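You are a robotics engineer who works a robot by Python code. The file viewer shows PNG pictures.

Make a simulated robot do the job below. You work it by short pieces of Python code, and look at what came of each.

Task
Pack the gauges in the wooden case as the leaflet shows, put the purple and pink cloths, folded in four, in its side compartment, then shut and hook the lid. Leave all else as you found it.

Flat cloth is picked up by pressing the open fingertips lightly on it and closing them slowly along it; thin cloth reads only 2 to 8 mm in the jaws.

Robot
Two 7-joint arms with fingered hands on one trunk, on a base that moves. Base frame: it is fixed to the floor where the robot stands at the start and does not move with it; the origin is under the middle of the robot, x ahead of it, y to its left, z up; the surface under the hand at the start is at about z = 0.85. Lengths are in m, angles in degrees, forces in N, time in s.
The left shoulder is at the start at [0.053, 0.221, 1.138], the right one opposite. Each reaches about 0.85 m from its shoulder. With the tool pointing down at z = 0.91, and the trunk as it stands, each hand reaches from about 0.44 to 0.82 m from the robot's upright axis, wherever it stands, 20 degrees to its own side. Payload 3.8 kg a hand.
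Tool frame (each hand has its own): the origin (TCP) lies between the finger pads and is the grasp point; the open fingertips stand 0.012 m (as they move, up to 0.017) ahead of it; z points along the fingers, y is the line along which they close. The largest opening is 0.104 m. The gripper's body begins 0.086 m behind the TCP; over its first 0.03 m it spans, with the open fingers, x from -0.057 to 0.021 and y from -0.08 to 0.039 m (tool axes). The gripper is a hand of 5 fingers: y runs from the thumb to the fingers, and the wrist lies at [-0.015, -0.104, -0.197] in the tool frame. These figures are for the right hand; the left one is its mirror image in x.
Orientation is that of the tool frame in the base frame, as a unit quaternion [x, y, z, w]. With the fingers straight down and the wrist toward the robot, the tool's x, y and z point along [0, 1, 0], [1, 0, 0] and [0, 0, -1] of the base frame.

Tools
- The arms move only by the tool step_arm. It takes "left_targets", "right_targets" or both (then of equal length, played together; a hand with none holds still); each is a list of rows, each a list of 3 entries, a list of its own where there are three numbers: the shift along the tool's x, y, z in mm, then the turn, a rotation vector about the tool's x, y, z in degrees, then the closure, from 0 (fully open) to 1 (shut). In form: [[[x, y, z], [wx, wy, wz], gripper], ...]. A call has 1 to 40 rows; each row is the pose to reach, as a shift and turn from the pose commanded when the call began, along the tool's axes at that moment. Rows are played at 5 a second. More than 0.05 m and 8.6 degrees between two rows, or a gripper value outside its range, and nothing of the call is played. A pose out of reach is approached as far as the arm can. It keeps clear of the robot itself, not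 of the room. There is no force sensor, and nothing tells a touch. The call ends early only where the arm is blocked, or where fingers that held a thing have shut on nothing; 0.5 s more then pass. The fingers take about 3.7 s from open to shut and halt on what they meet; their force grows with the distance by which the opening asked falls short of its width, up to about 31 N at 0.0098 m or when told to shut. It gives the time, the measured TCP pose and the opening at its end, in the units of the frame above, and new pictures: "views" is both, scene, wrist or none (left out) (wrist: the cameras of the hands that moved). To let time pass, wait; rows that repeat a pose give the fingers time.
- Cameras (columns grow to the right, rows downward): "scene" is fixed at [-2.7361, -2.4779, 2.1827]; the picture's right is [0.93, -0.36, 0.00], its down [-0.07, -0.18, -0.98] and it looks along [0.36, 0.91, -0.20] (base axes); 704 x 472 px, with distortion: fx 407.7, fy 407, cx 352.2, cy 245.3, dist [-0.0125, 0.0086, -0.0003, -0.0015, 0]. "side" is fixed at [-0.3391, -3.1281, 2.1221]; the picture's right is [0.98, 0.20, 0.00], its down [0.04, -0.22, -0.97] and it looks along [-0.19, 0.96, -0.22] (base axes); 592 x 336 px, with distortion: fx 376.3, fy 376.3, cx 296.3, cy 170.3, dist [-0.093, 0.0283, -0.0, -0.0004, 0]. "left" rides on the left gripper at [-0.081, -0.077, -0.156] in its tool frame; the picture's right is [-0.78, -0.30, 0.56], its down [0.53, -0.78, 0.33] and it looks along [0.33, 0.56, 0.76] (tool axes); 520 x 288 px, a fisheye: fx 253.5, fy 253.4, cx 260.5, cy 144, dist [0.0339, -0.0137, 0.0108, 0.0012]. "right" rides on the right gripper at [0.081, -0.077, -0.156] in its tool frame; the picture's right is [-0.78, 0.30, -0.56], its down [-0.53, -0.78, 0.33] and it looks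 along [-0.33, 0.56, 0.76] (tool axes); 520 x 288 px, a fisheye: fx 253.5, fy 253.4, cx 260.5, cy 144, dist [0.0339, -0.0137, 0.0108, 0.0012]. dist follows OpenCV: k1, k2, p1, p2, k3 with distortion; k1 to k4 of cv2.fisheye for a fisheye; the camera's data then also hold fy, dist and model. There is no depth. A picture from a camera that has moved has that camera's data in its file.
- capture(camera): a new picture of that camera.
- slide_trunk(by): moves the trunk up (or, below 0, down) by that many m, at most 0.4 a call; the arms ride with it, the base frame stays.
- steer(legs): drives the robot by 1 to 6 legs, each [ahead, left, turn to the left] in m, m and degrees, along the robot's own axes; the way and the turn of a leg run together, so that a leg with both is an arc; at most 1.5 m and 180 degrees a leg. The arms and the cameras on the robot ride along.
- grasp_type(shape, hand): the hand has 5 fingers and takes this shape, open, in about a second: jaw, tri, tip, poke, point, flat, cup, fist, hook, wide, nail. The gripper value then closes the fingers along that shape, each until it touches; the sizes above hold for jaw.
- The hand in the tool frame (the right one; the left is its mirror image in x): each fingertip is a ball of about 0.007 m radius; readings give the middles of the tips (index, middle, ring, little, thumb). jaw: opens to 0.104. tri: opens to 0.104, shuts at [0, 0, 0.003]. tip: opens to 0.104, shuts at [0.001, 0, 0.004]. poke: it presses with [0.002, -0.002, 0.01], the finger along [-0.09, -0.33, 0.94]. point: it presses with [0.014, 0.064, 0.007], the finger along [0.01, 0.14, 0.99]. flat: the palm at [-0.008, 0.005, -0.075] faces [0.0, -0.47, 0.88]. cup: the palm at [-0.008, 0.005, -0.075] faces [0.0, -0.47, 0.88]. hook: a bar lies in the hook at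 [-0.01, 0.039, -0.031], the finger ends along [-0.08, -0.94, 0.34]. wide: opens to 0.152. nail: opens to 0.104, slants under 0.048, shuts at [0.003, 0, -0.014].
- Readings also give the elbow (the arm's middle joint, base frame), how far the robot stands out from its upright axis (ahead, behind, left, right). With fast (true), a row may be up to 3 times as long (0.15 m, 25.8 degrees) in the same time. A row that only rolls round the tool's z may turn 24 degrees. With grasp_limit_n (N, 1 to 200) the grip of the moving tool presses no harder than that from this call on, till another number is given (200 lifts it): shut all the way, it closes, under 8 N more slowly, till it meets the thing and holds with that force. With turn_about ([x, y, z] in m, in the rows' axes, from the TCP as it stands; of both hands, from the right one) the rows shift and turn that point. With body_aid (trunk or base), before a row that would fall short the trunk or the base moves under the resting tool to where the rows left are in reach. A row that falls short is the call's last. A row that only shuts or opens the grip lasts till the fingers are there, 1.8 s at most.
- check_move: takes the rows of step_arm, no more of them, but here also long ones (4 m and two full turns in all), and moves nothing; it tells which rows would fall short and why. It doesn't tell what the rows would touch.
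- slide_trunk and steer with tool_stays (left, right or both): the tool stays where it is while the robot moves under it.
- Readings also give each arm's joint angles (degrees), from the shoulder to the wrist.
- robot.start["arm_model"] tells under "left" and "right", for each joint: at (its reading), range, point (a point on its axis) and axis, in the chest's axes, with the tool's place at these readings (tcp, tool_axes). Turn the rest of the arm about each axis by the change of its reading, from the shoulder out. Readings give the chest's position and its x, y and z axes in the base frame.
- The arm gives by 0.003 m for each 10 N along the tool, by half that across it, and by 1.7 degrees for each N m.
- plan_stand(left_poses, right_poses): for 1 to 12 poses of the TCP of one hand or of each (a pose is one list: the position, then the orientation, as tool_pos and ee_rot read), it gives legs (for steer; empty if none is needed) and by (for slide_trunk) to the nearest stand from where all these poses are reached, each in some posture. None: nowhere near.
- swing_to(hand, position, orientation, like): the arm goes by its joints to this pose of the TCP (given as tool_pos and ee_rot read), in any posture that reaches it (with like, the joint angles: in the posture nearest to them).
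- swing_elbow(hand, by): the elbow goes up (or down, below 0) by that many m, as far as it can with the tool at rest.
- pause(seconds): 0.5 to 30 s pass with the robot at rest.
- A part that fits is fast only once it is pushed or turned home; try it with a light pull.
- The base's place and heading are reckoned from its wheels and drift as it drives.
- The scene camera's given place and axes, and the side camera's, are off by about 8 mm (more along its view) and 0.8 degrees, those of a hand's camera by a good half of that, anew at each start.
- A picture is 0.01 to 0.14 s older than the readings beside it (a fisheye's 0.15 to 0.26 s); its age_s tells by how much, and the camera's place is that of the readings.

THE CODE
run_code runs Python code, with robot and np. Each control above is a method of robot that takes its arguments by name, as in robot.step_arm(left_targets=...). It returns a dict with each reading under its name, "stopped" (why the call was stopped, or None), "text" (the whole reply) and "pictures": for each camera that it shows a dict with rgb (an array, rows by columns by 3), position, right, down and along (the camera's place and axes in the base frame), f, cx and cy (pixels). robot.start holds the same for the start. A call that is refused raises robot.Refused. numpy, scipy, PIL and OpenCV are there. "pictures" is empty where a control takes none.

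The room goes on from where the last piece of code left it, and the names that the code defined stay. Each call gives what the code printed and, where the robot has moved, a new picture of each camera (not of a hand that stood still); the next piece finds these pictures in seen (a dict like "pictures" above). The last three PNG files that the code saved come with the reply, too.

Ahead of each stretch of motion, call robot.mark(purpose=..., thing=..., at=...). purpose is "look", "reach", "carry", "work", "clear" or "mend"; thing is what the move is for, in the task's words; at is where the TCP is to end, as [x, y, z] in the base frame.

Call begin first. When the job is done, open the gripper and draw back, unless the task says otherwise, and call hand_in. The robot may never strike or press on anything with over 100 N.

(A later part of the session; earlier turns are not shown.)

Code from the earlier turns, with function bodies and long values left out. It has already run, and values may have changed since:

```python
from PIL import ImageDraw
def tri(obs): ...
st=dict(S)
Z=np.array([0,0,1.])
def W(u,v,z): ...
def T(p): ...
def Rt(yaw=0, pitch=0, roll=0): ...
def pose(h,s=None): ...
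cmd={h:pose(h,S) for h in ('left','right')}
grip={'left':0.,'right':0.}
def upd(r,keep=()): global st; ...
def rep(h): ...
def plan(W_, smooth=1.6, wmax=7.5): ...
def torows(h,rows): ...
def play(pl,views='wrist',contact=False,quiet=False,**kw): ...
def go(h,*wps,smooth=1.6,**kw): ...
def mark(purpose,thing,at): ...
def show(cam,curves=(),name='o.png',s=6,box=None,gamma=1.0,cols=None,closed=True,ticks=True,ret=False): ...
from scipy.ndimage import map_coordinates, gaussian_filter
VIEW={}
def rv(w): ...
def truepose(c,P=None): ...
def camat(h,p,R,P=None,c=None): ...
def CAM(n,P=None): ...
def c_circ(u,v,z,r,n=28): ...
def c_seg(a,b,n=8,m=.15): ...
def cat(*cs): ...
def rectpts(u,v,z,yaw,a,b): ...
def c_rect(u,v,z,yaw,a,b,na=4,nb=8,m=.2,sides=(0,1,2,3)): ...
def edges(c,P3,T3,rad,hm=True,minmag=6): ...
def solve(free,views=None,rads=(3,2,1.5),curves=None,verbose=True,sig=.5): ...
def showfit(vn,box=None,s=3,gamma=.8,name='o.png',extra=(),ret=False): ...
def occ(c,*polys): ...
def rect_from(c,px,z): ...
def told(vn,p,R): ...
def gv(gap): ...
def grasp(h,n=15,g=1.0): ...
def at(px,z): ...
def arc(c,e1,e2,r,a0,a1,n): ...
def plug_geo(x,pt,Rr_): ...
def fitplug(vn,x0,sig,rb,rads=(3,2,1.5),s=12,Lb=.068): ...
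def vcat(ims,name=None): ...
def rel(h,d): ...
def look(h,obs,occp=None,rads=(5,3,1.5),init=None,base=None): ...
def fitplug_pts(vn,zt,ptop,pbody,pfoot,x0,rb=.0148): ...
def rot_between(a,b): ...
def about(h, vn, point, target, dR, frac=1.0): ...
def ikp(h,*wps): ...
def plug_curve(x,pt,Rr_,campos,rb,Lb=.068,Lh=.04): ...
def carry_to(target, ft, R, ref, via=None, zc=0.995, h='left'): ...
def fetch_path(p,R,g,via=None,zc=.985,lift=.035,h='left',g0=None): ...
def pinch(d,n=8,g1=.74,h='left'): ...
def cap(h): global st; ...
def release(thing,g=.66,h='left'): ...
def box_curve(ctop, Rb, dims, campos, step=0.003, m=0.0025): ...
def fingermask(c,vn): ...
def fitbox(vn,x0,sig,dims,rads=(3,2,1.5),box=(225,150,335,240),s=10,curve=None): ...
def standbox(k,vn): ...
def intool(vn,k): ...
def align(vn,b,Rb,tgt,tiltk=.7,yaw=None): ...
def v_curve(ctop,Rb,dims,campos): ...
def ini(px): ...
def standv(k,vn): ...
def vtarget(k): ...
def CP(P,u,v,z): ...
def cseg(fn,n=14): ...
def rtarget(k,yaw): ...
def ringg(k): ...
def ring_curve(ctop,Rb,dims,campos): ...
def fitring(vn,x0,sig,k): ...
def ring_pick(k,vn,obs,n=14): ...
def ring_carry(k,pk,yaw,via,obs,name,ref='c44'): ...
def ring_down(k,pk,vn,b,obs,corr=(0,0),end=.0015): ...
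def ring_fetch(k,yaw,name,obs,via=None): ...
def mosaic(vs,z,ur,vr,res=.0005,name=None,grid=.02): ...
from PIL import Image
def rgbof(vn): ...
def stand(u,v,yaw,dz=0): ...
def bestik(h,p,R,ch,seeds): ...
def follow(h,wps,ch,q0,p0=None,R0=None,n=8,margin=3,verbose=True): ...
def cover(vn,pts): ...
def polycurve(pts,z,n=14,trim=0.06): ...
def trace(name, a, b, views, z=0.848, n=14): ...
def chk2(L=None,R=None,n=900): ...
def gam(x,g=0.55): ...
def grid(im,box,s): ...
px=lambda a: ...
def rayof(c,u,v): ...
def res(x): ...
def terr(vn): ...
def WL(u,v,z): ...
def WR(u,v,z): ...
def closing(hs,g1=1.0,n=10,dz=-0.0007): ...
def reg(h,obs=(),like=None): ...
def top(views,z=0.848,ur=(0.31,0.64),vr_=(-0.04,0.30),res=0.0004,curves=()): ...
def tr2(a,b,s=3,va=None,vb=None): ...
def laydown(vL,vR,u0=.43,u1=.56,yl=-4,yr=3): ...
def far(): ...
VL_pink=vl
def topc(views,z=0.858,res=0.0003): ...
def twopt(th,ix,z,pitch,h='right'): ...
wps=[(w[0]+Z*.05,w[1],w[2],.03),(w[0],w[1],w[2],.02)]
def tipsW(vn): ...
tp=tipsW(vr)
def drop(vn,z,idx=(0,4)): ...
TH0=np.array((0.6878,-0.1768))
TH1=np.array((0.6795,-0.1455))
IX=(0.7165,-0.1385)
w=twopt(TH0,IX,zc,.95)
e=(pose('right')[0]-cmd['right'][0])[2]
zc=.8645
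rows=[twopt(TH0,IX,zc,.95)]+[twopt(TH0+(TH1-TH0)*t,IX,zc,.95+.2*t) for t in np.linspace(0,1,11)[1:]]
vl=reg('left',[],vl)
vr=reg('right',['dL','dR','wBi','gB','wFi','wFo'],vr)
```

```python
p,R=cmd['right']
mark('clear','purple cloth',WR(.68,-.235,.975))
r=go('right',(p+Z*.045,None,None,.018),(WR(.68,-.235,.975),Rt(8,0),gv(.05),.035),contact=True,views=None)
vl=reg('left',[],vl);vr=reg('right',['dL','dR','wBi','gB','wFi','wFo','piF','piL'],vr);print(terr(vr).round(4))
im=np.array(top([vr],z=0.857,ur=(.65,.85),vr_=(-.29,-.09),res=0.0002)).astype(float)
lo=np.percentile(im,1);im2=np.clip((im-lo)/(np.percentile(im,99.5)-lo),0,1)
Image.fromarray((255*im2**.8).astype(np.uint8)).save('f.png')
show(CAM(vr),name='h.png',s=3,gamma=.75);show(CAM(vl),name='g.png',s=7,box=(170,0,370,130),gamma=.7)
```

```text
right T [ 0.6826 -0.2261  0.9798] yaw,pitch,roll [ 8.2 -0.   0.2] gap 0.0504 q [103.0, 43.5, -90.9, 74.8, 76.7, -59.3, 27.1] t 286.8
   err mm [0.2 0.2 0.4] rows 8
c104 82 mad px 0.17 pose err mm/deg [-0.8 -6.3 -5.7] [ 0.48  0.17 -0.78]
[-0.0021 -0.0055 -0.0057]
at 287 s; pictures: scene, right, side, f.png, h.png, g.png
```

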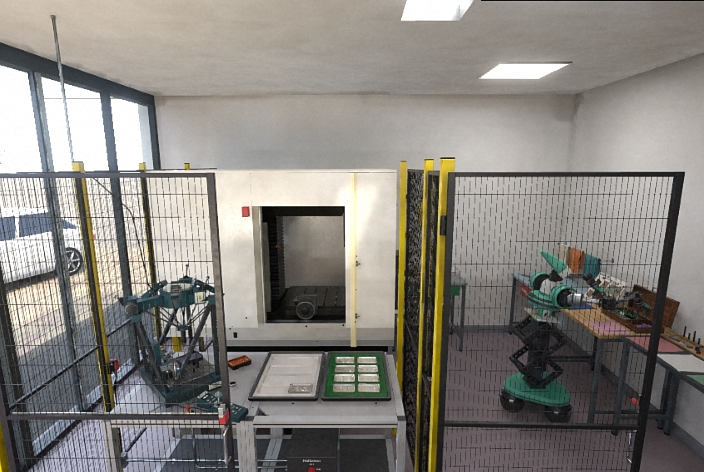

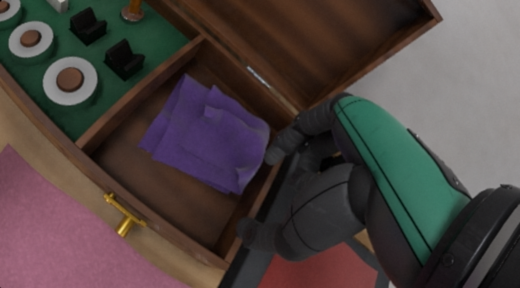

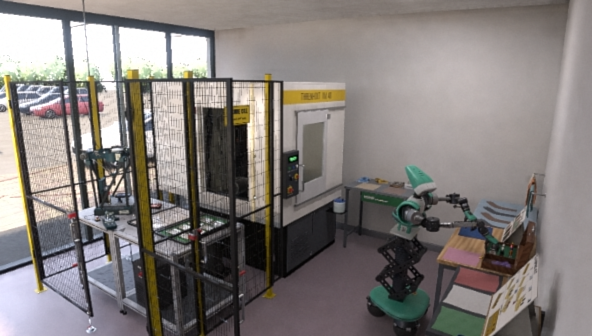

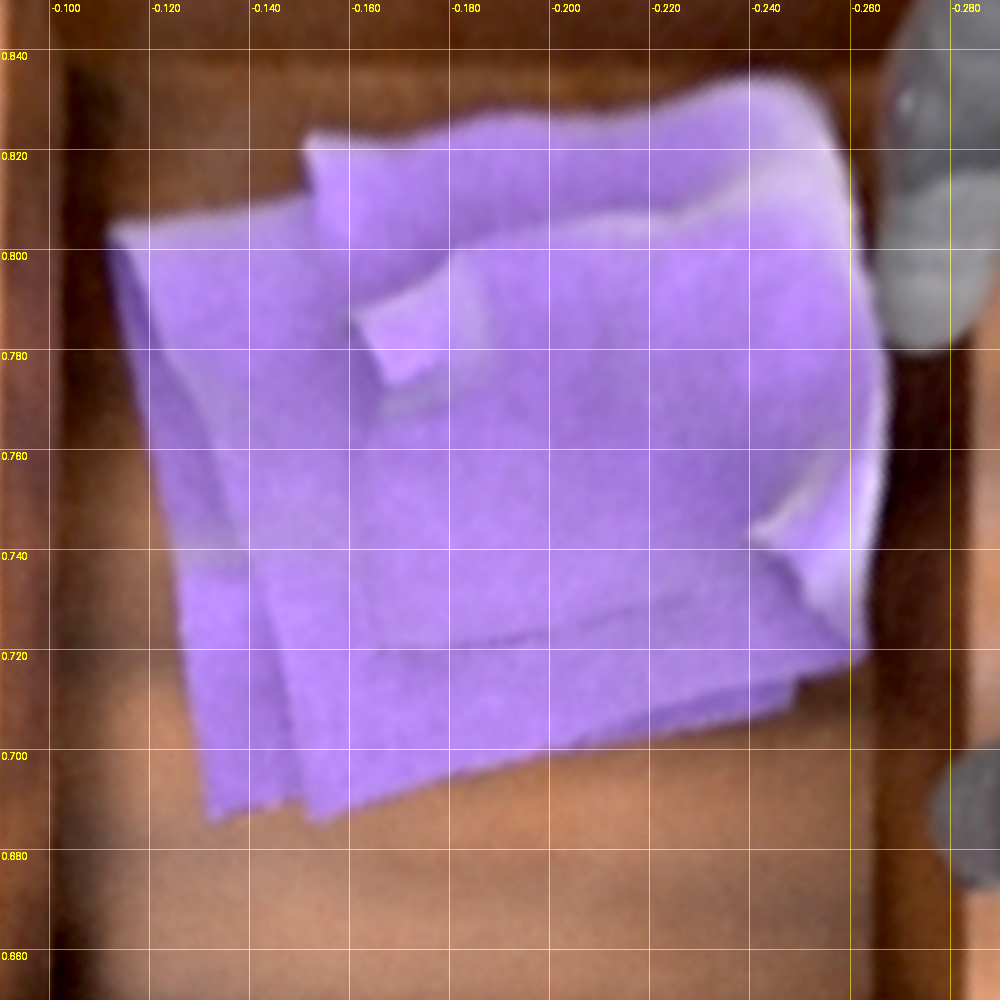

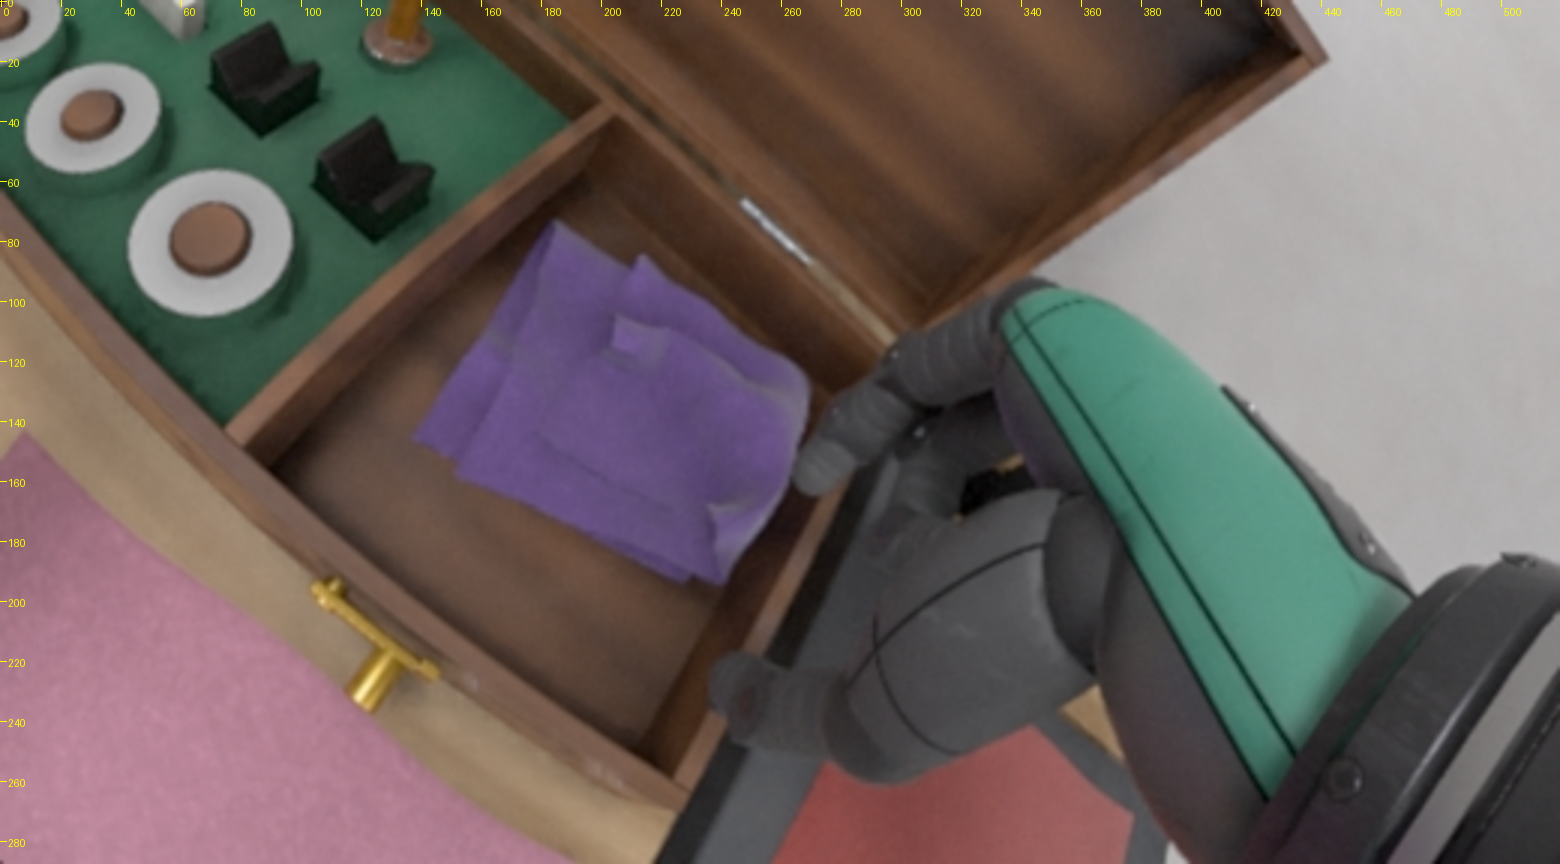

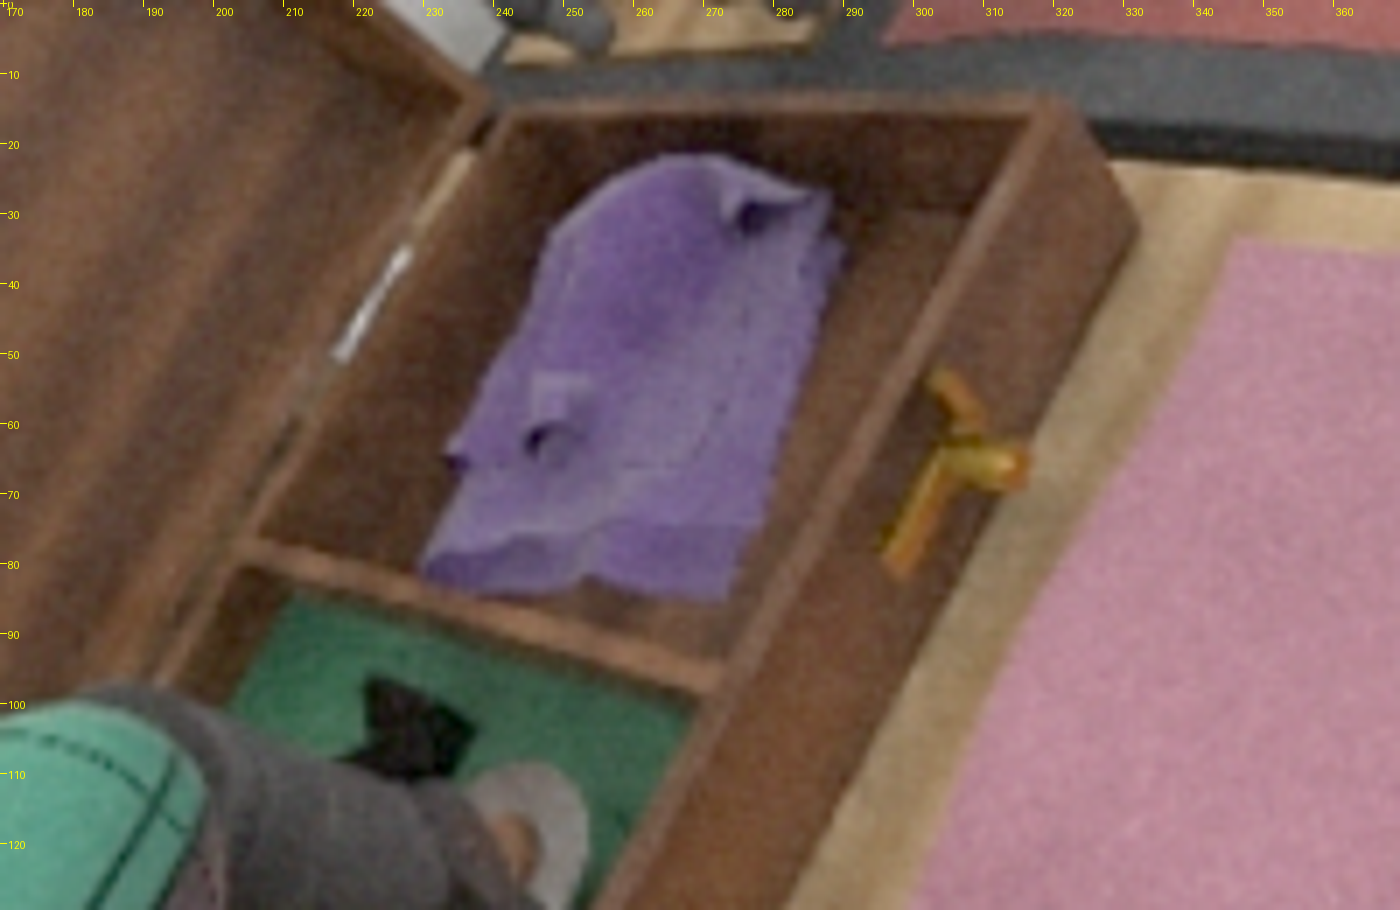

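```python
def zoom(vn,box,s,name=None,g=.8):
    x0,y0,x1,y1=box;im=VIEW[vn]['rgb'][y0:y1,x0:x1].astype(float);im=gaussian_filter(im,(.4,.4,0))
    lo=np.percentile(im,1);im=np.clip((im-lo)/(np.percentile(im,99.7)-lo),0,1)
    I=Image.fromarray((255*im**g).astype(np.uint8)).resize(((x1-x0)*s,(y1-y0)*s),Image.BICUBIC);d=ImageDraw.Draw(I)
    for x in range(int(np.ceil(x0/5))*5,x1,5): d.line([((x-x0+.5)*s,0),((x-x0+.5)*s,8)],fill='yellow');d.text(((x-x0+.5)*s+2,8),str(x),fill='yellow')
    for y in range(int(np.ceil(y0/5))*5,y1,5): d.line([(0,(y-y0+.5)*s),(8,(y-y0+.5)*s)],fill='yellow');d.text((10,(y-y0+.5)*s),str(y),fill='yellow')
    if name: I.save(name)
    return I
zoom(vl,(222,15,297,92),12,'f.png');zoom(vr,(135,68,275,200),7,'g.png')
for nm,a,b in (('a',(533,375),(680,340)),('b',(530,432),(618,348)),('c',(533,375),(612,316)),('d',(530,432),(612,316)),('e',(590,375),(660,360)),('cone',(733,210),(708,507))):
    o=tri([(CAM(vl),170+a[0]/7-.5,a[1]/7-.5),(CAM(vr),b[0]/3-.5,b[1]/3-.5)]);print(nm,T(o[0]).round(4),o[1])
```

```text
a [ 0.7933 -0.1869  0.8671] [array([ 0.9, -0.3]), array([-0.1, -1.5])]
b [ 0.7681 -0.1657  0.873 ] [array([ 2.5, -1. ]), array([-0.6, -4.6])]
c [ 0.7476 -0.162   0.9048] [array([-1.7,  0.4]), array([0. , 3.3])]
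d [ 0.7702 -0.1602  0.8766] [array([-0.4,  0.1]), array([0. , 0.8])]
e [ 0.7767 -0.1885  0.8643] [array([-1.1,  0.3]), array([0.1, 1.9])]
cone [ 0.7219 -0.2312  0.8924] [array([-0.8,  0.5]), array([0.4, 1.6])]
at 287 s; pictures: f.png, g.png
```

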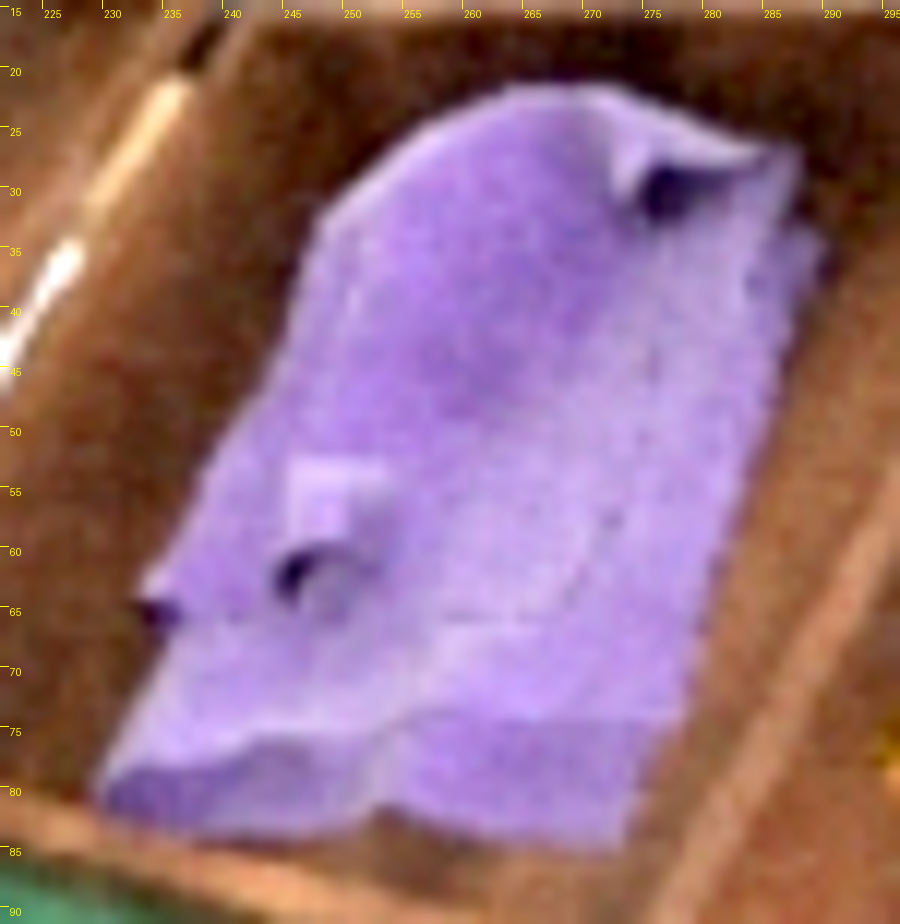

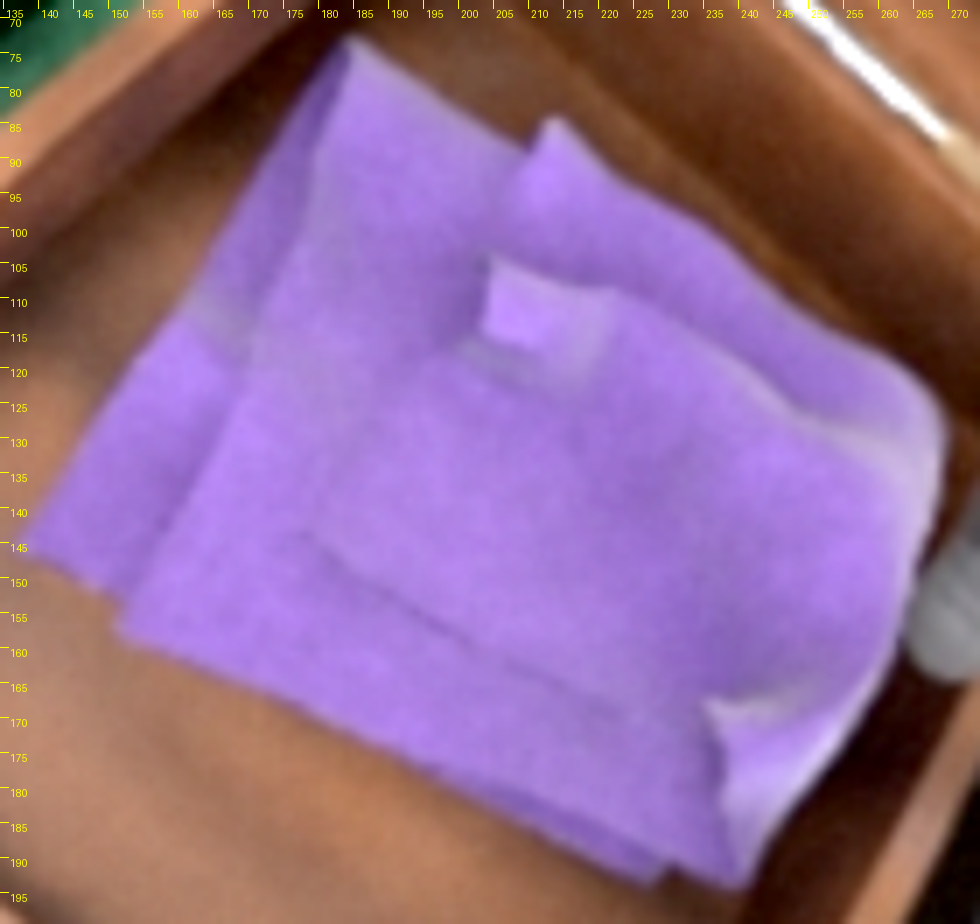

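```python
ER=np.array([-0.002,-0.0075,-0.005])
C=np.array([.777,-.172])
mark('mend','purple cloth',WR(*C,.878))
wps=[(WR(*C,.925),Rt(8,8),gv(.032),.035),(WR(*C,.879),Rt(8,8),None,.014)]
pl=plan({'right':wps});r=robot.check_move(right_targets=torows('right',pl['right']));print(r['text'][:100])
if 'every row' in r['text']:
    r=play(pl,contact=True,views=None)
    vl=reg('left',[],vl);vr=reg('right',['dL','dR','wBi','gB'],vr);print(terr(vr).round(4))
    zoom(vl,(200,5,310,95),10,'f.png');zoom(vr,(120,100,340,288),6,'g.png')
```

```text
every row is in reach
right fingertips at the last pose, as now bent (base frame): [[0.7, -0.44, 0.8
right T [ 0.7784 -0.1643  0.8837] yaw,pitch,roll [ 8.1  7.8 -0. ] gap 0.0308 q [92.0, 19.2, -92.2, 40.6, 74.2, -39.5, 21.5] t 288.8
   err mm [-0.6  0.2 -0.3] rows 9
c106 20 mad px 0.18 pose err mm/deg [-1.3 -3.7 -6.4] [ 0.5   0.18 -0.78]
[-0.0027 -0.0029 -0.0064]
at 289 s; pictures: scene, right, side, f.png, g.png
```

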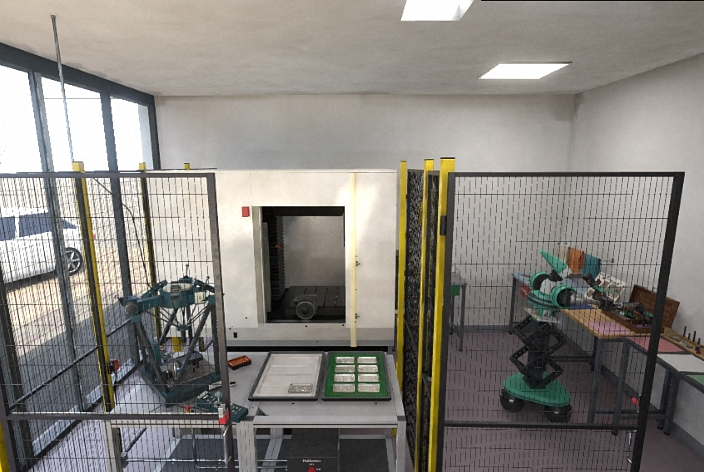

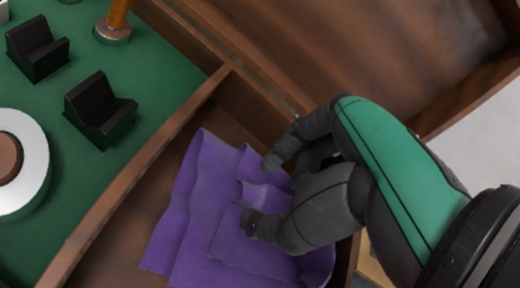

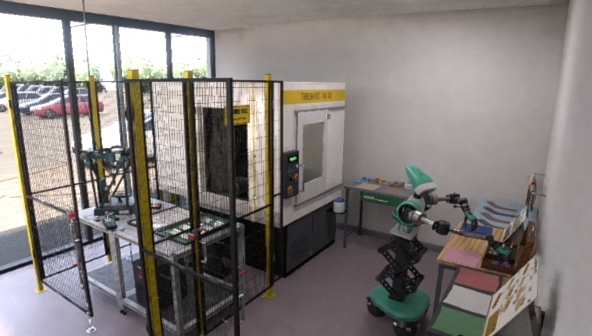

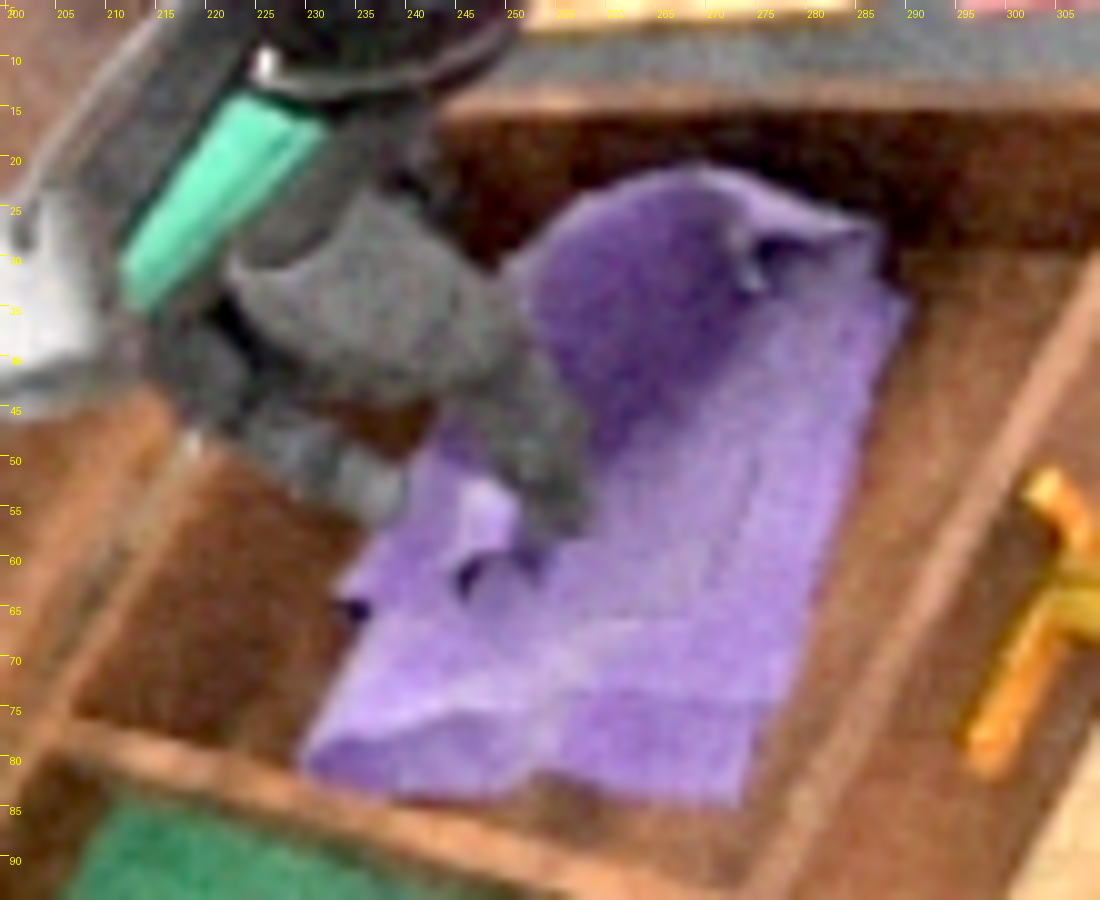

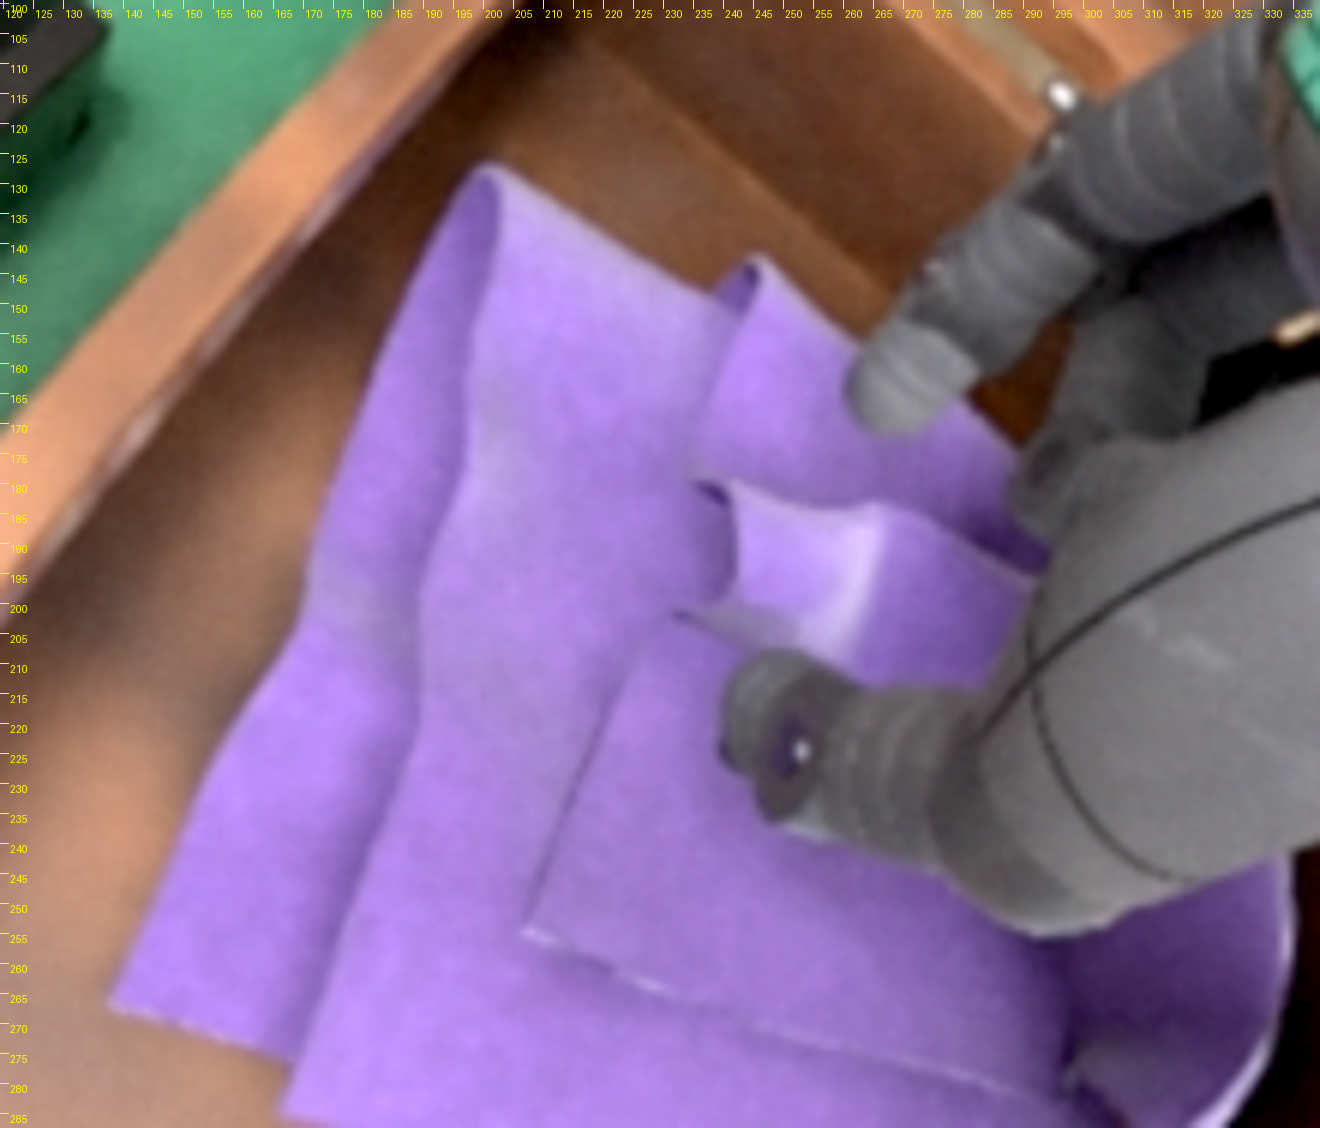

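```python
ER=np.array([-0.002,-0.006,-0.005])
IX=np.array((.7985,-.168));TH0=np.array((.751,-.174));TH1=np.array((.719,-.172))
w=twopt(TH0,IX,.872,3.5)
rows=plan({'right':[(w[0],w[1],None,.006)]})['right']+[twopt(TH0+(TH1-TH0)*t,IX,.872+.0003*t,3.5-1*t) for t in np.linspace(0,1,8)[1:]]
r=robot.check_move(right_targets=torows('right',rows));print(r['text'][:160],len(rows))
if 'every row' in r['text']:
    r=play({'right':rows},contact=True,views=None)
    vl=reg('left',[],vl);vr=reg('right',[],vr)
    zoom(vl,(200,5,310,95),10,'f.png');zoom(vr,(120,100,340,288),6,'g.png')
```

```text
every row is in reach
right fingertips at the last pose, as now bent (base frame): [[0.674, -0.432, 0.874], [0.644, -0.431, 0.924], [0.635, -0.447, 0.932], [0.6 10
right T [ 0.761  -0.1645  0.8771] yaw,pitch,roll [3.9 2.5 0. ] gap 0.0635 q [92.8, 18.9, -93.0, 42.0, 73.0, -46.2, 27.1] t 291.4
   err mm [-0.2 -0.5 -0.2] rows 10
at 291 s; pictures: scene, right, side, f.png, g.png
```

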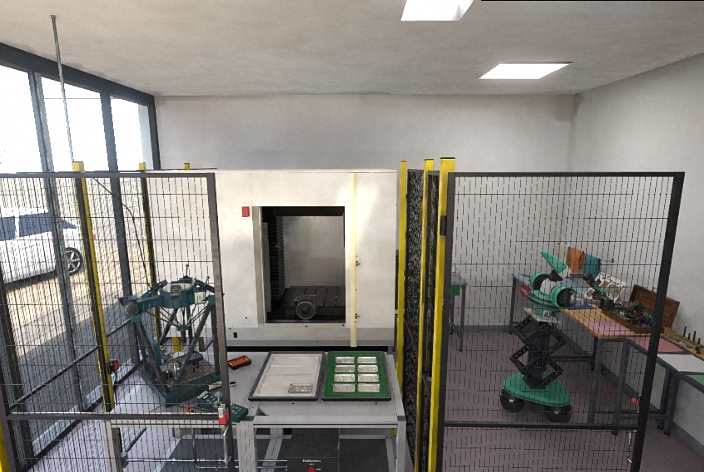

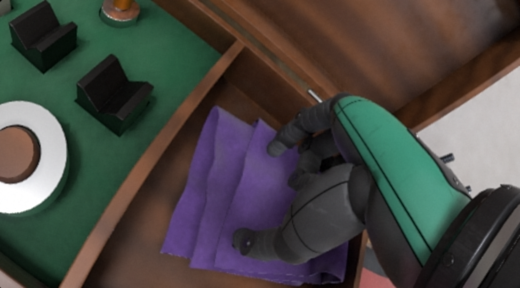

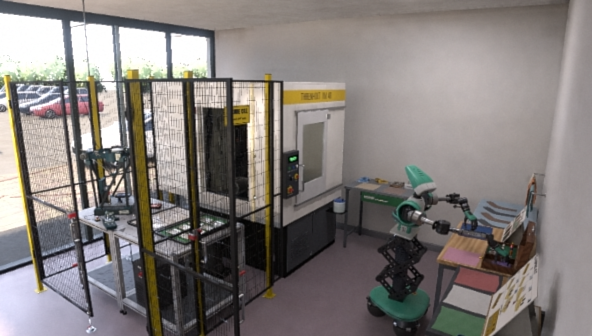

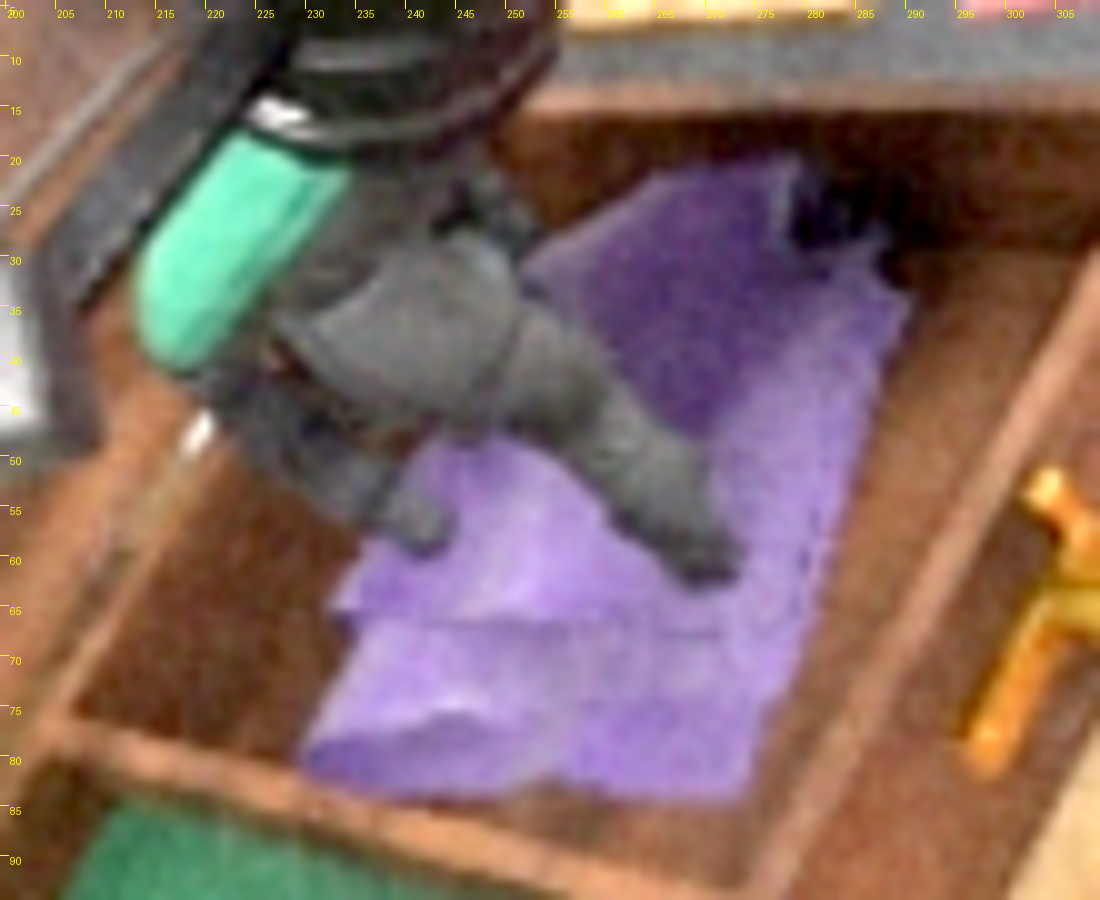

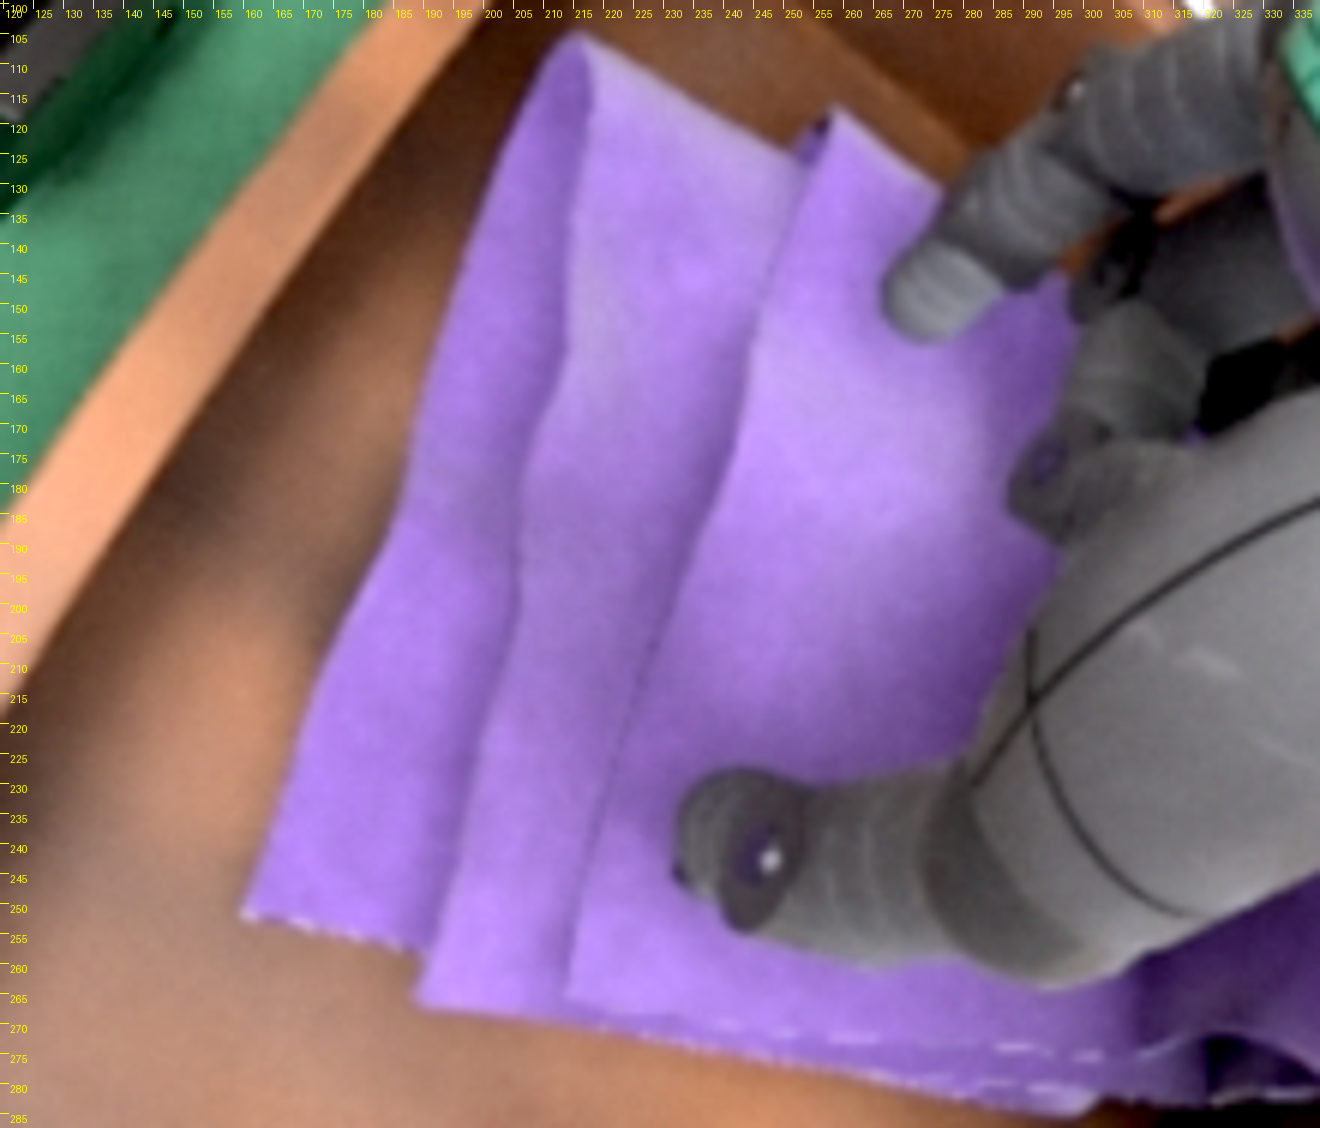

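```python
trace('piN',(0.339,-0.267),(0.344,-0.018),[VL_pink]);trace('piR',(0.595,-0.271),(0.339,-0.267),[VL_pink])
p,R=cmd['right']
mark('clear','purple cloth',WR(.68,-.235,.975))
r=go('right',(p+Z*.045,None,None,.018),(WR(.68,-.235,.975),Rt(6,0),gv(.05),.035),contact=True,views=None)
vr=reg('right',['dL','dR','wBi','gB','wFi','wFo','piF','piL'],'c104')
im=np.array(top([vr],z=0.857,ur=(.65,.85),vr_=(-.29,-.09),res=0.0002)).astype(float)
lo=np.percentile(im,1);im2=np.clip((im-lo)/(np.percentile(im,99.5)-lo),0,1)
Image.fromarray((255*im2**.8).astype(np.uint8)).save('f.png')
vl=reg('left',[],vl);zoom(vl,(200,5,310,95),10,'g.png');VPUR=(vl,vr)
top([VL_pink],ur=(.31,.64),vr_=(-.31,.02),curves=['piN','piR','piF','piL']).save('h.png')
```

```text
piN 14 [[0.3408, -0.2571], [0.3468, -0.1426], [0.3416, -0.0279]]
piR 14 [[0.5848, -0.2693], [0.4669, -0.275], [0.3492, -0.2682]]
right T [ 0.6816 -0.2292  0.9802] yaw,pitch,roll [6.2 0.1 0.2] gap 0.0506 q [103.0, 43.9, -91.0, 75.5, 75.3, -59.7, 29.9] t 293.4
   err mm [-0.4 -0.2  0.2] rows 8
c109 83 mad px 0.17 pose err mm/deg [-0.6 -9.4 -4.5] [ 0.43 -0.07 -0.9 ]
at 293 s; pictures: scene, right, side, f.png, g.png, h.png
```

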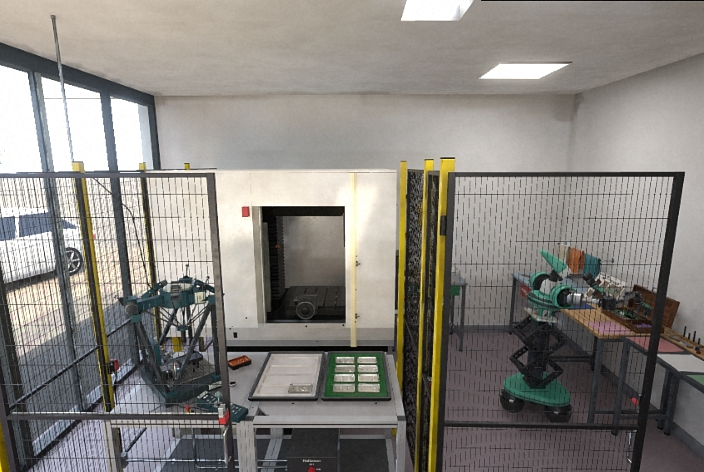

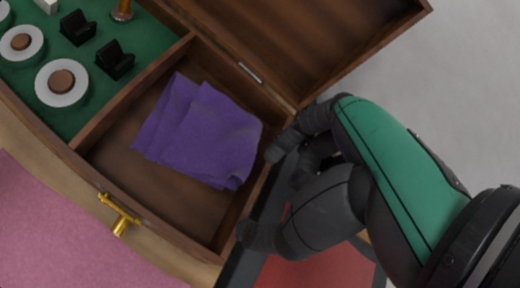

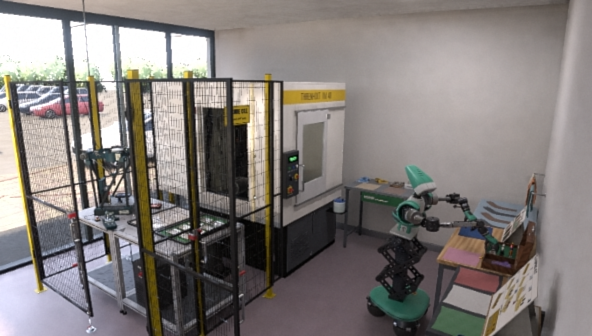

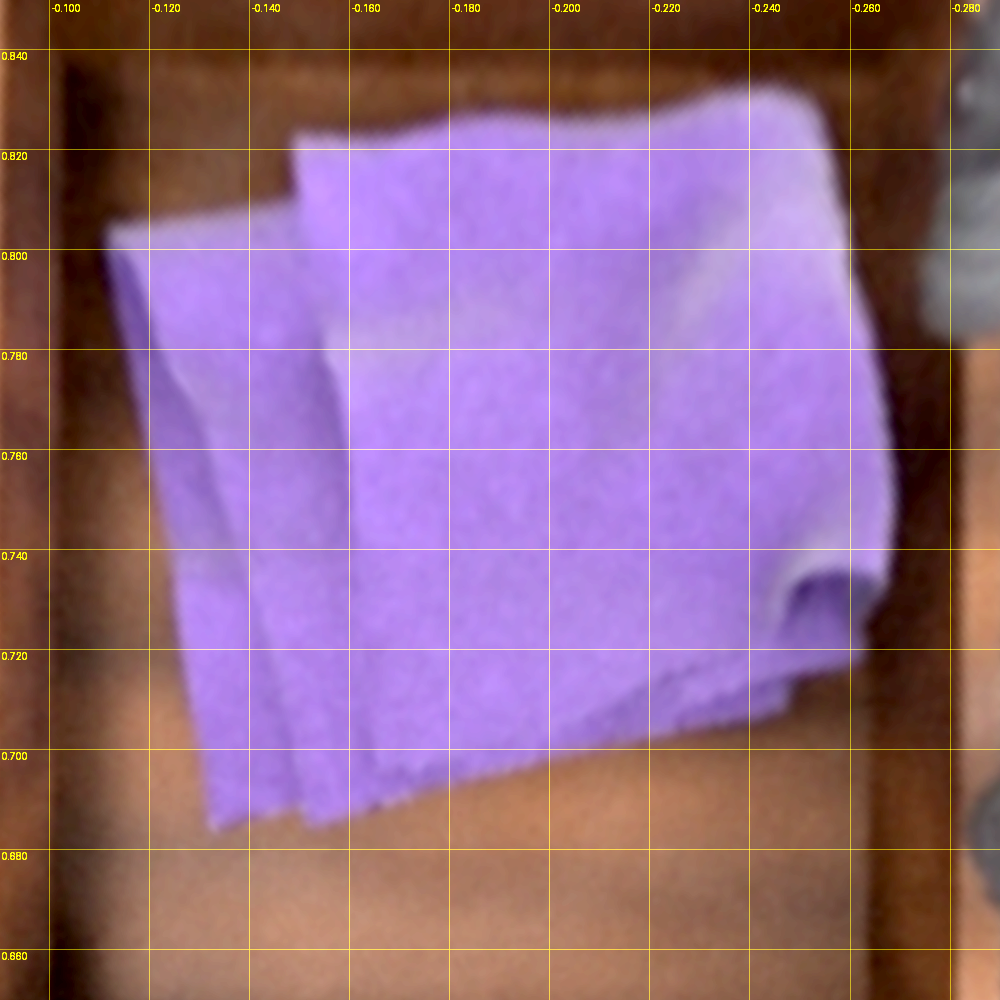

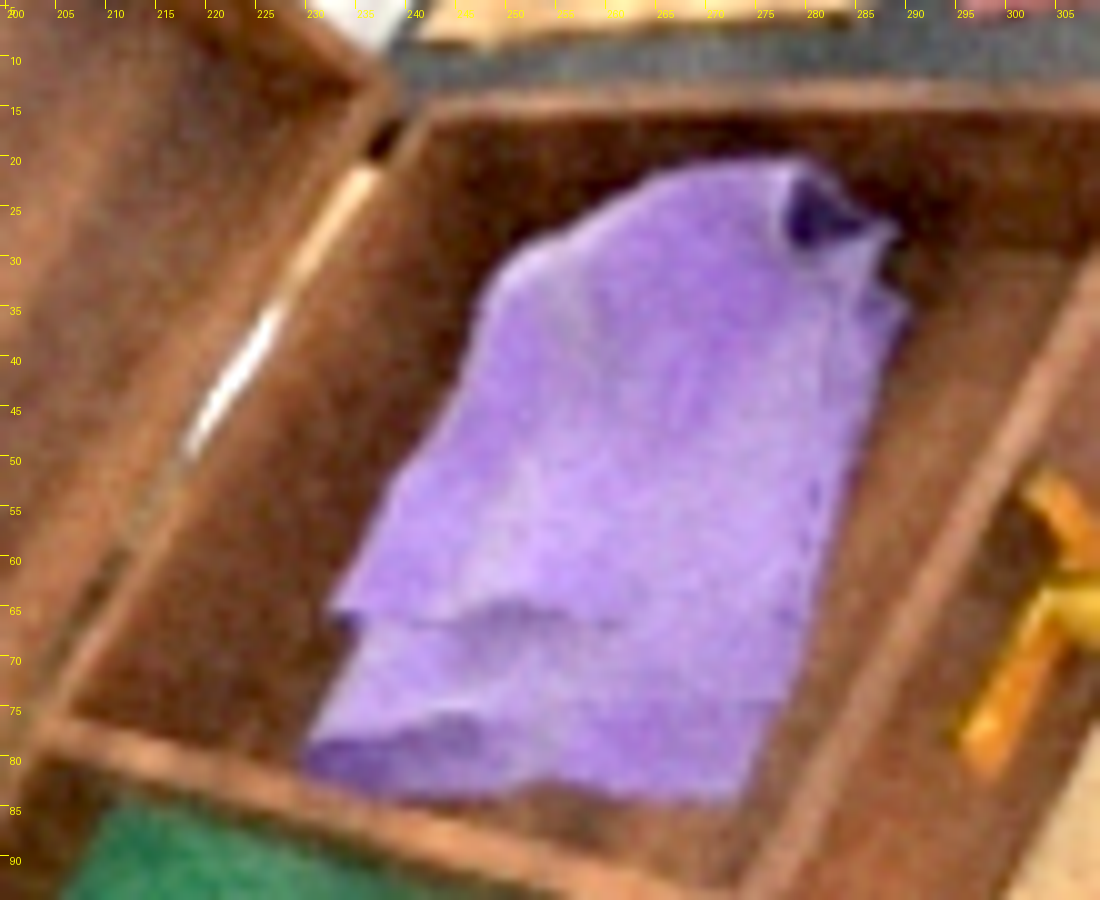

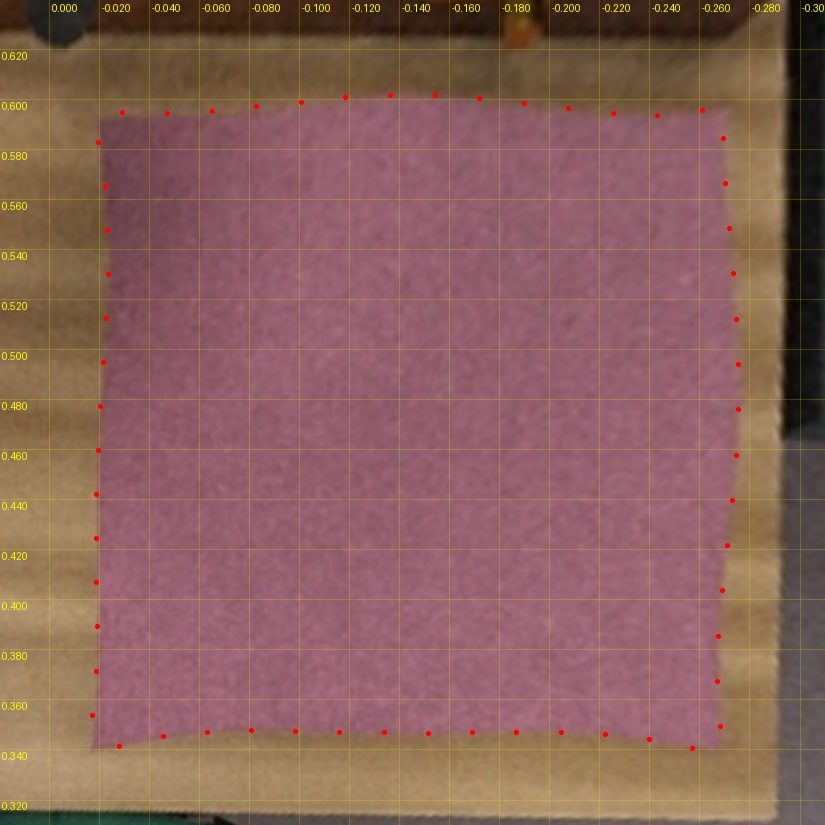

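```python
PI=['piF','piL','piR','piN']
EL=np.array([-0.001,0.0005,-0.0007]);ER=np.array([-0.001,-0.006,-0.005])
mark('reach','pink cloth',WL(.477,-.045,.857))
upd(robot.grasp_type(shape='tip',hand='left'));grip['left']=0
RL,RR=Rt(-3.5,1.0),Rt(4.5,1.3);g=gv(.046)
pl=plan({'left':[(WL(.477,-.035,.94),Rt(-12,1),g*.8,.035),(WL(.477,-.045,.876),RL,g,.02)],'right':[(WR(.50,-.25,.94),RR,g,.04),(WR(.475,-.25,.876),RR,g,.02)]})
r=robot.check_move(left_targets=torows('left',pl['left']),right_targets=torows('right',pl['right']));print(r['text'][:200])
if 'every row' in r['text']:
    r=play(pl,contact=True,views=None)
    vl=reg('left',PI+['wFo','wFi'],VL_pink);vr=reg('right',PI+['wFo','wFi'],'c109');print(terr(vl).round(4),terr(vr).round(4))
    showfit(vl,s=2,name='f.png');showfit(vr,s=2,name='g.png');print(tipsW(vl)[[0,4]].round(4),tipsW(vr)[[0,4]].round(4))
```

```text
every row is in reach
left fingertips at the last pose, as now bent (base frame): [[0.482, -0.239, 0.876], [0.429, -0.204, 0.922], [0.433, -0.189, 0.928], [0.437, -0.177, 0.934], [0.376, -0.189, 0.873
left T [ 0.4788 -0.0457  0.8765] yaw,pitch,roll [-3.4  1.   0. ] gap 0.0477 q [86.6, 21.9, -90.6, 109.5, 40.1, -85.8, 86.1] t 296.8
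   err mm [ 0.8 -0.2 -0.2] rows 10
right T [ 0.4752 -0.244   0.8816] yaw,pitch,roll [4.7 1.3 0.2] gap 0.0463 q [94.5, 78.2, -98.2, 128.6, 49.6, -57.0, 58.5] t 296.8
   err mm [-0.8 -0.   0.6] rows 10
c111 39 mad px 0.28 pose err mm/deg [ 0.4 -0.9  0.7] [-0.18 -0.16 -0.06]
c112 25 mad px 0.26 pose err mm/deg [-1.3 -8.4 -5. ] [ 0.57 -0.03 -0.89]
[-0.0011 -0.0004  0.0007] [-0.0026 -0.0078 -0.005 ]
[[ 0.5081 -0.0475  0.874 ]
 [ 0.4459 -0.0435  0.8734]] [[ 0.5025 -0.25    0.8733]
 [ 0.4412 -0.2537  0.8722]]
at 297 s; pictures: scene, right, left, side, f.png, g.png
```

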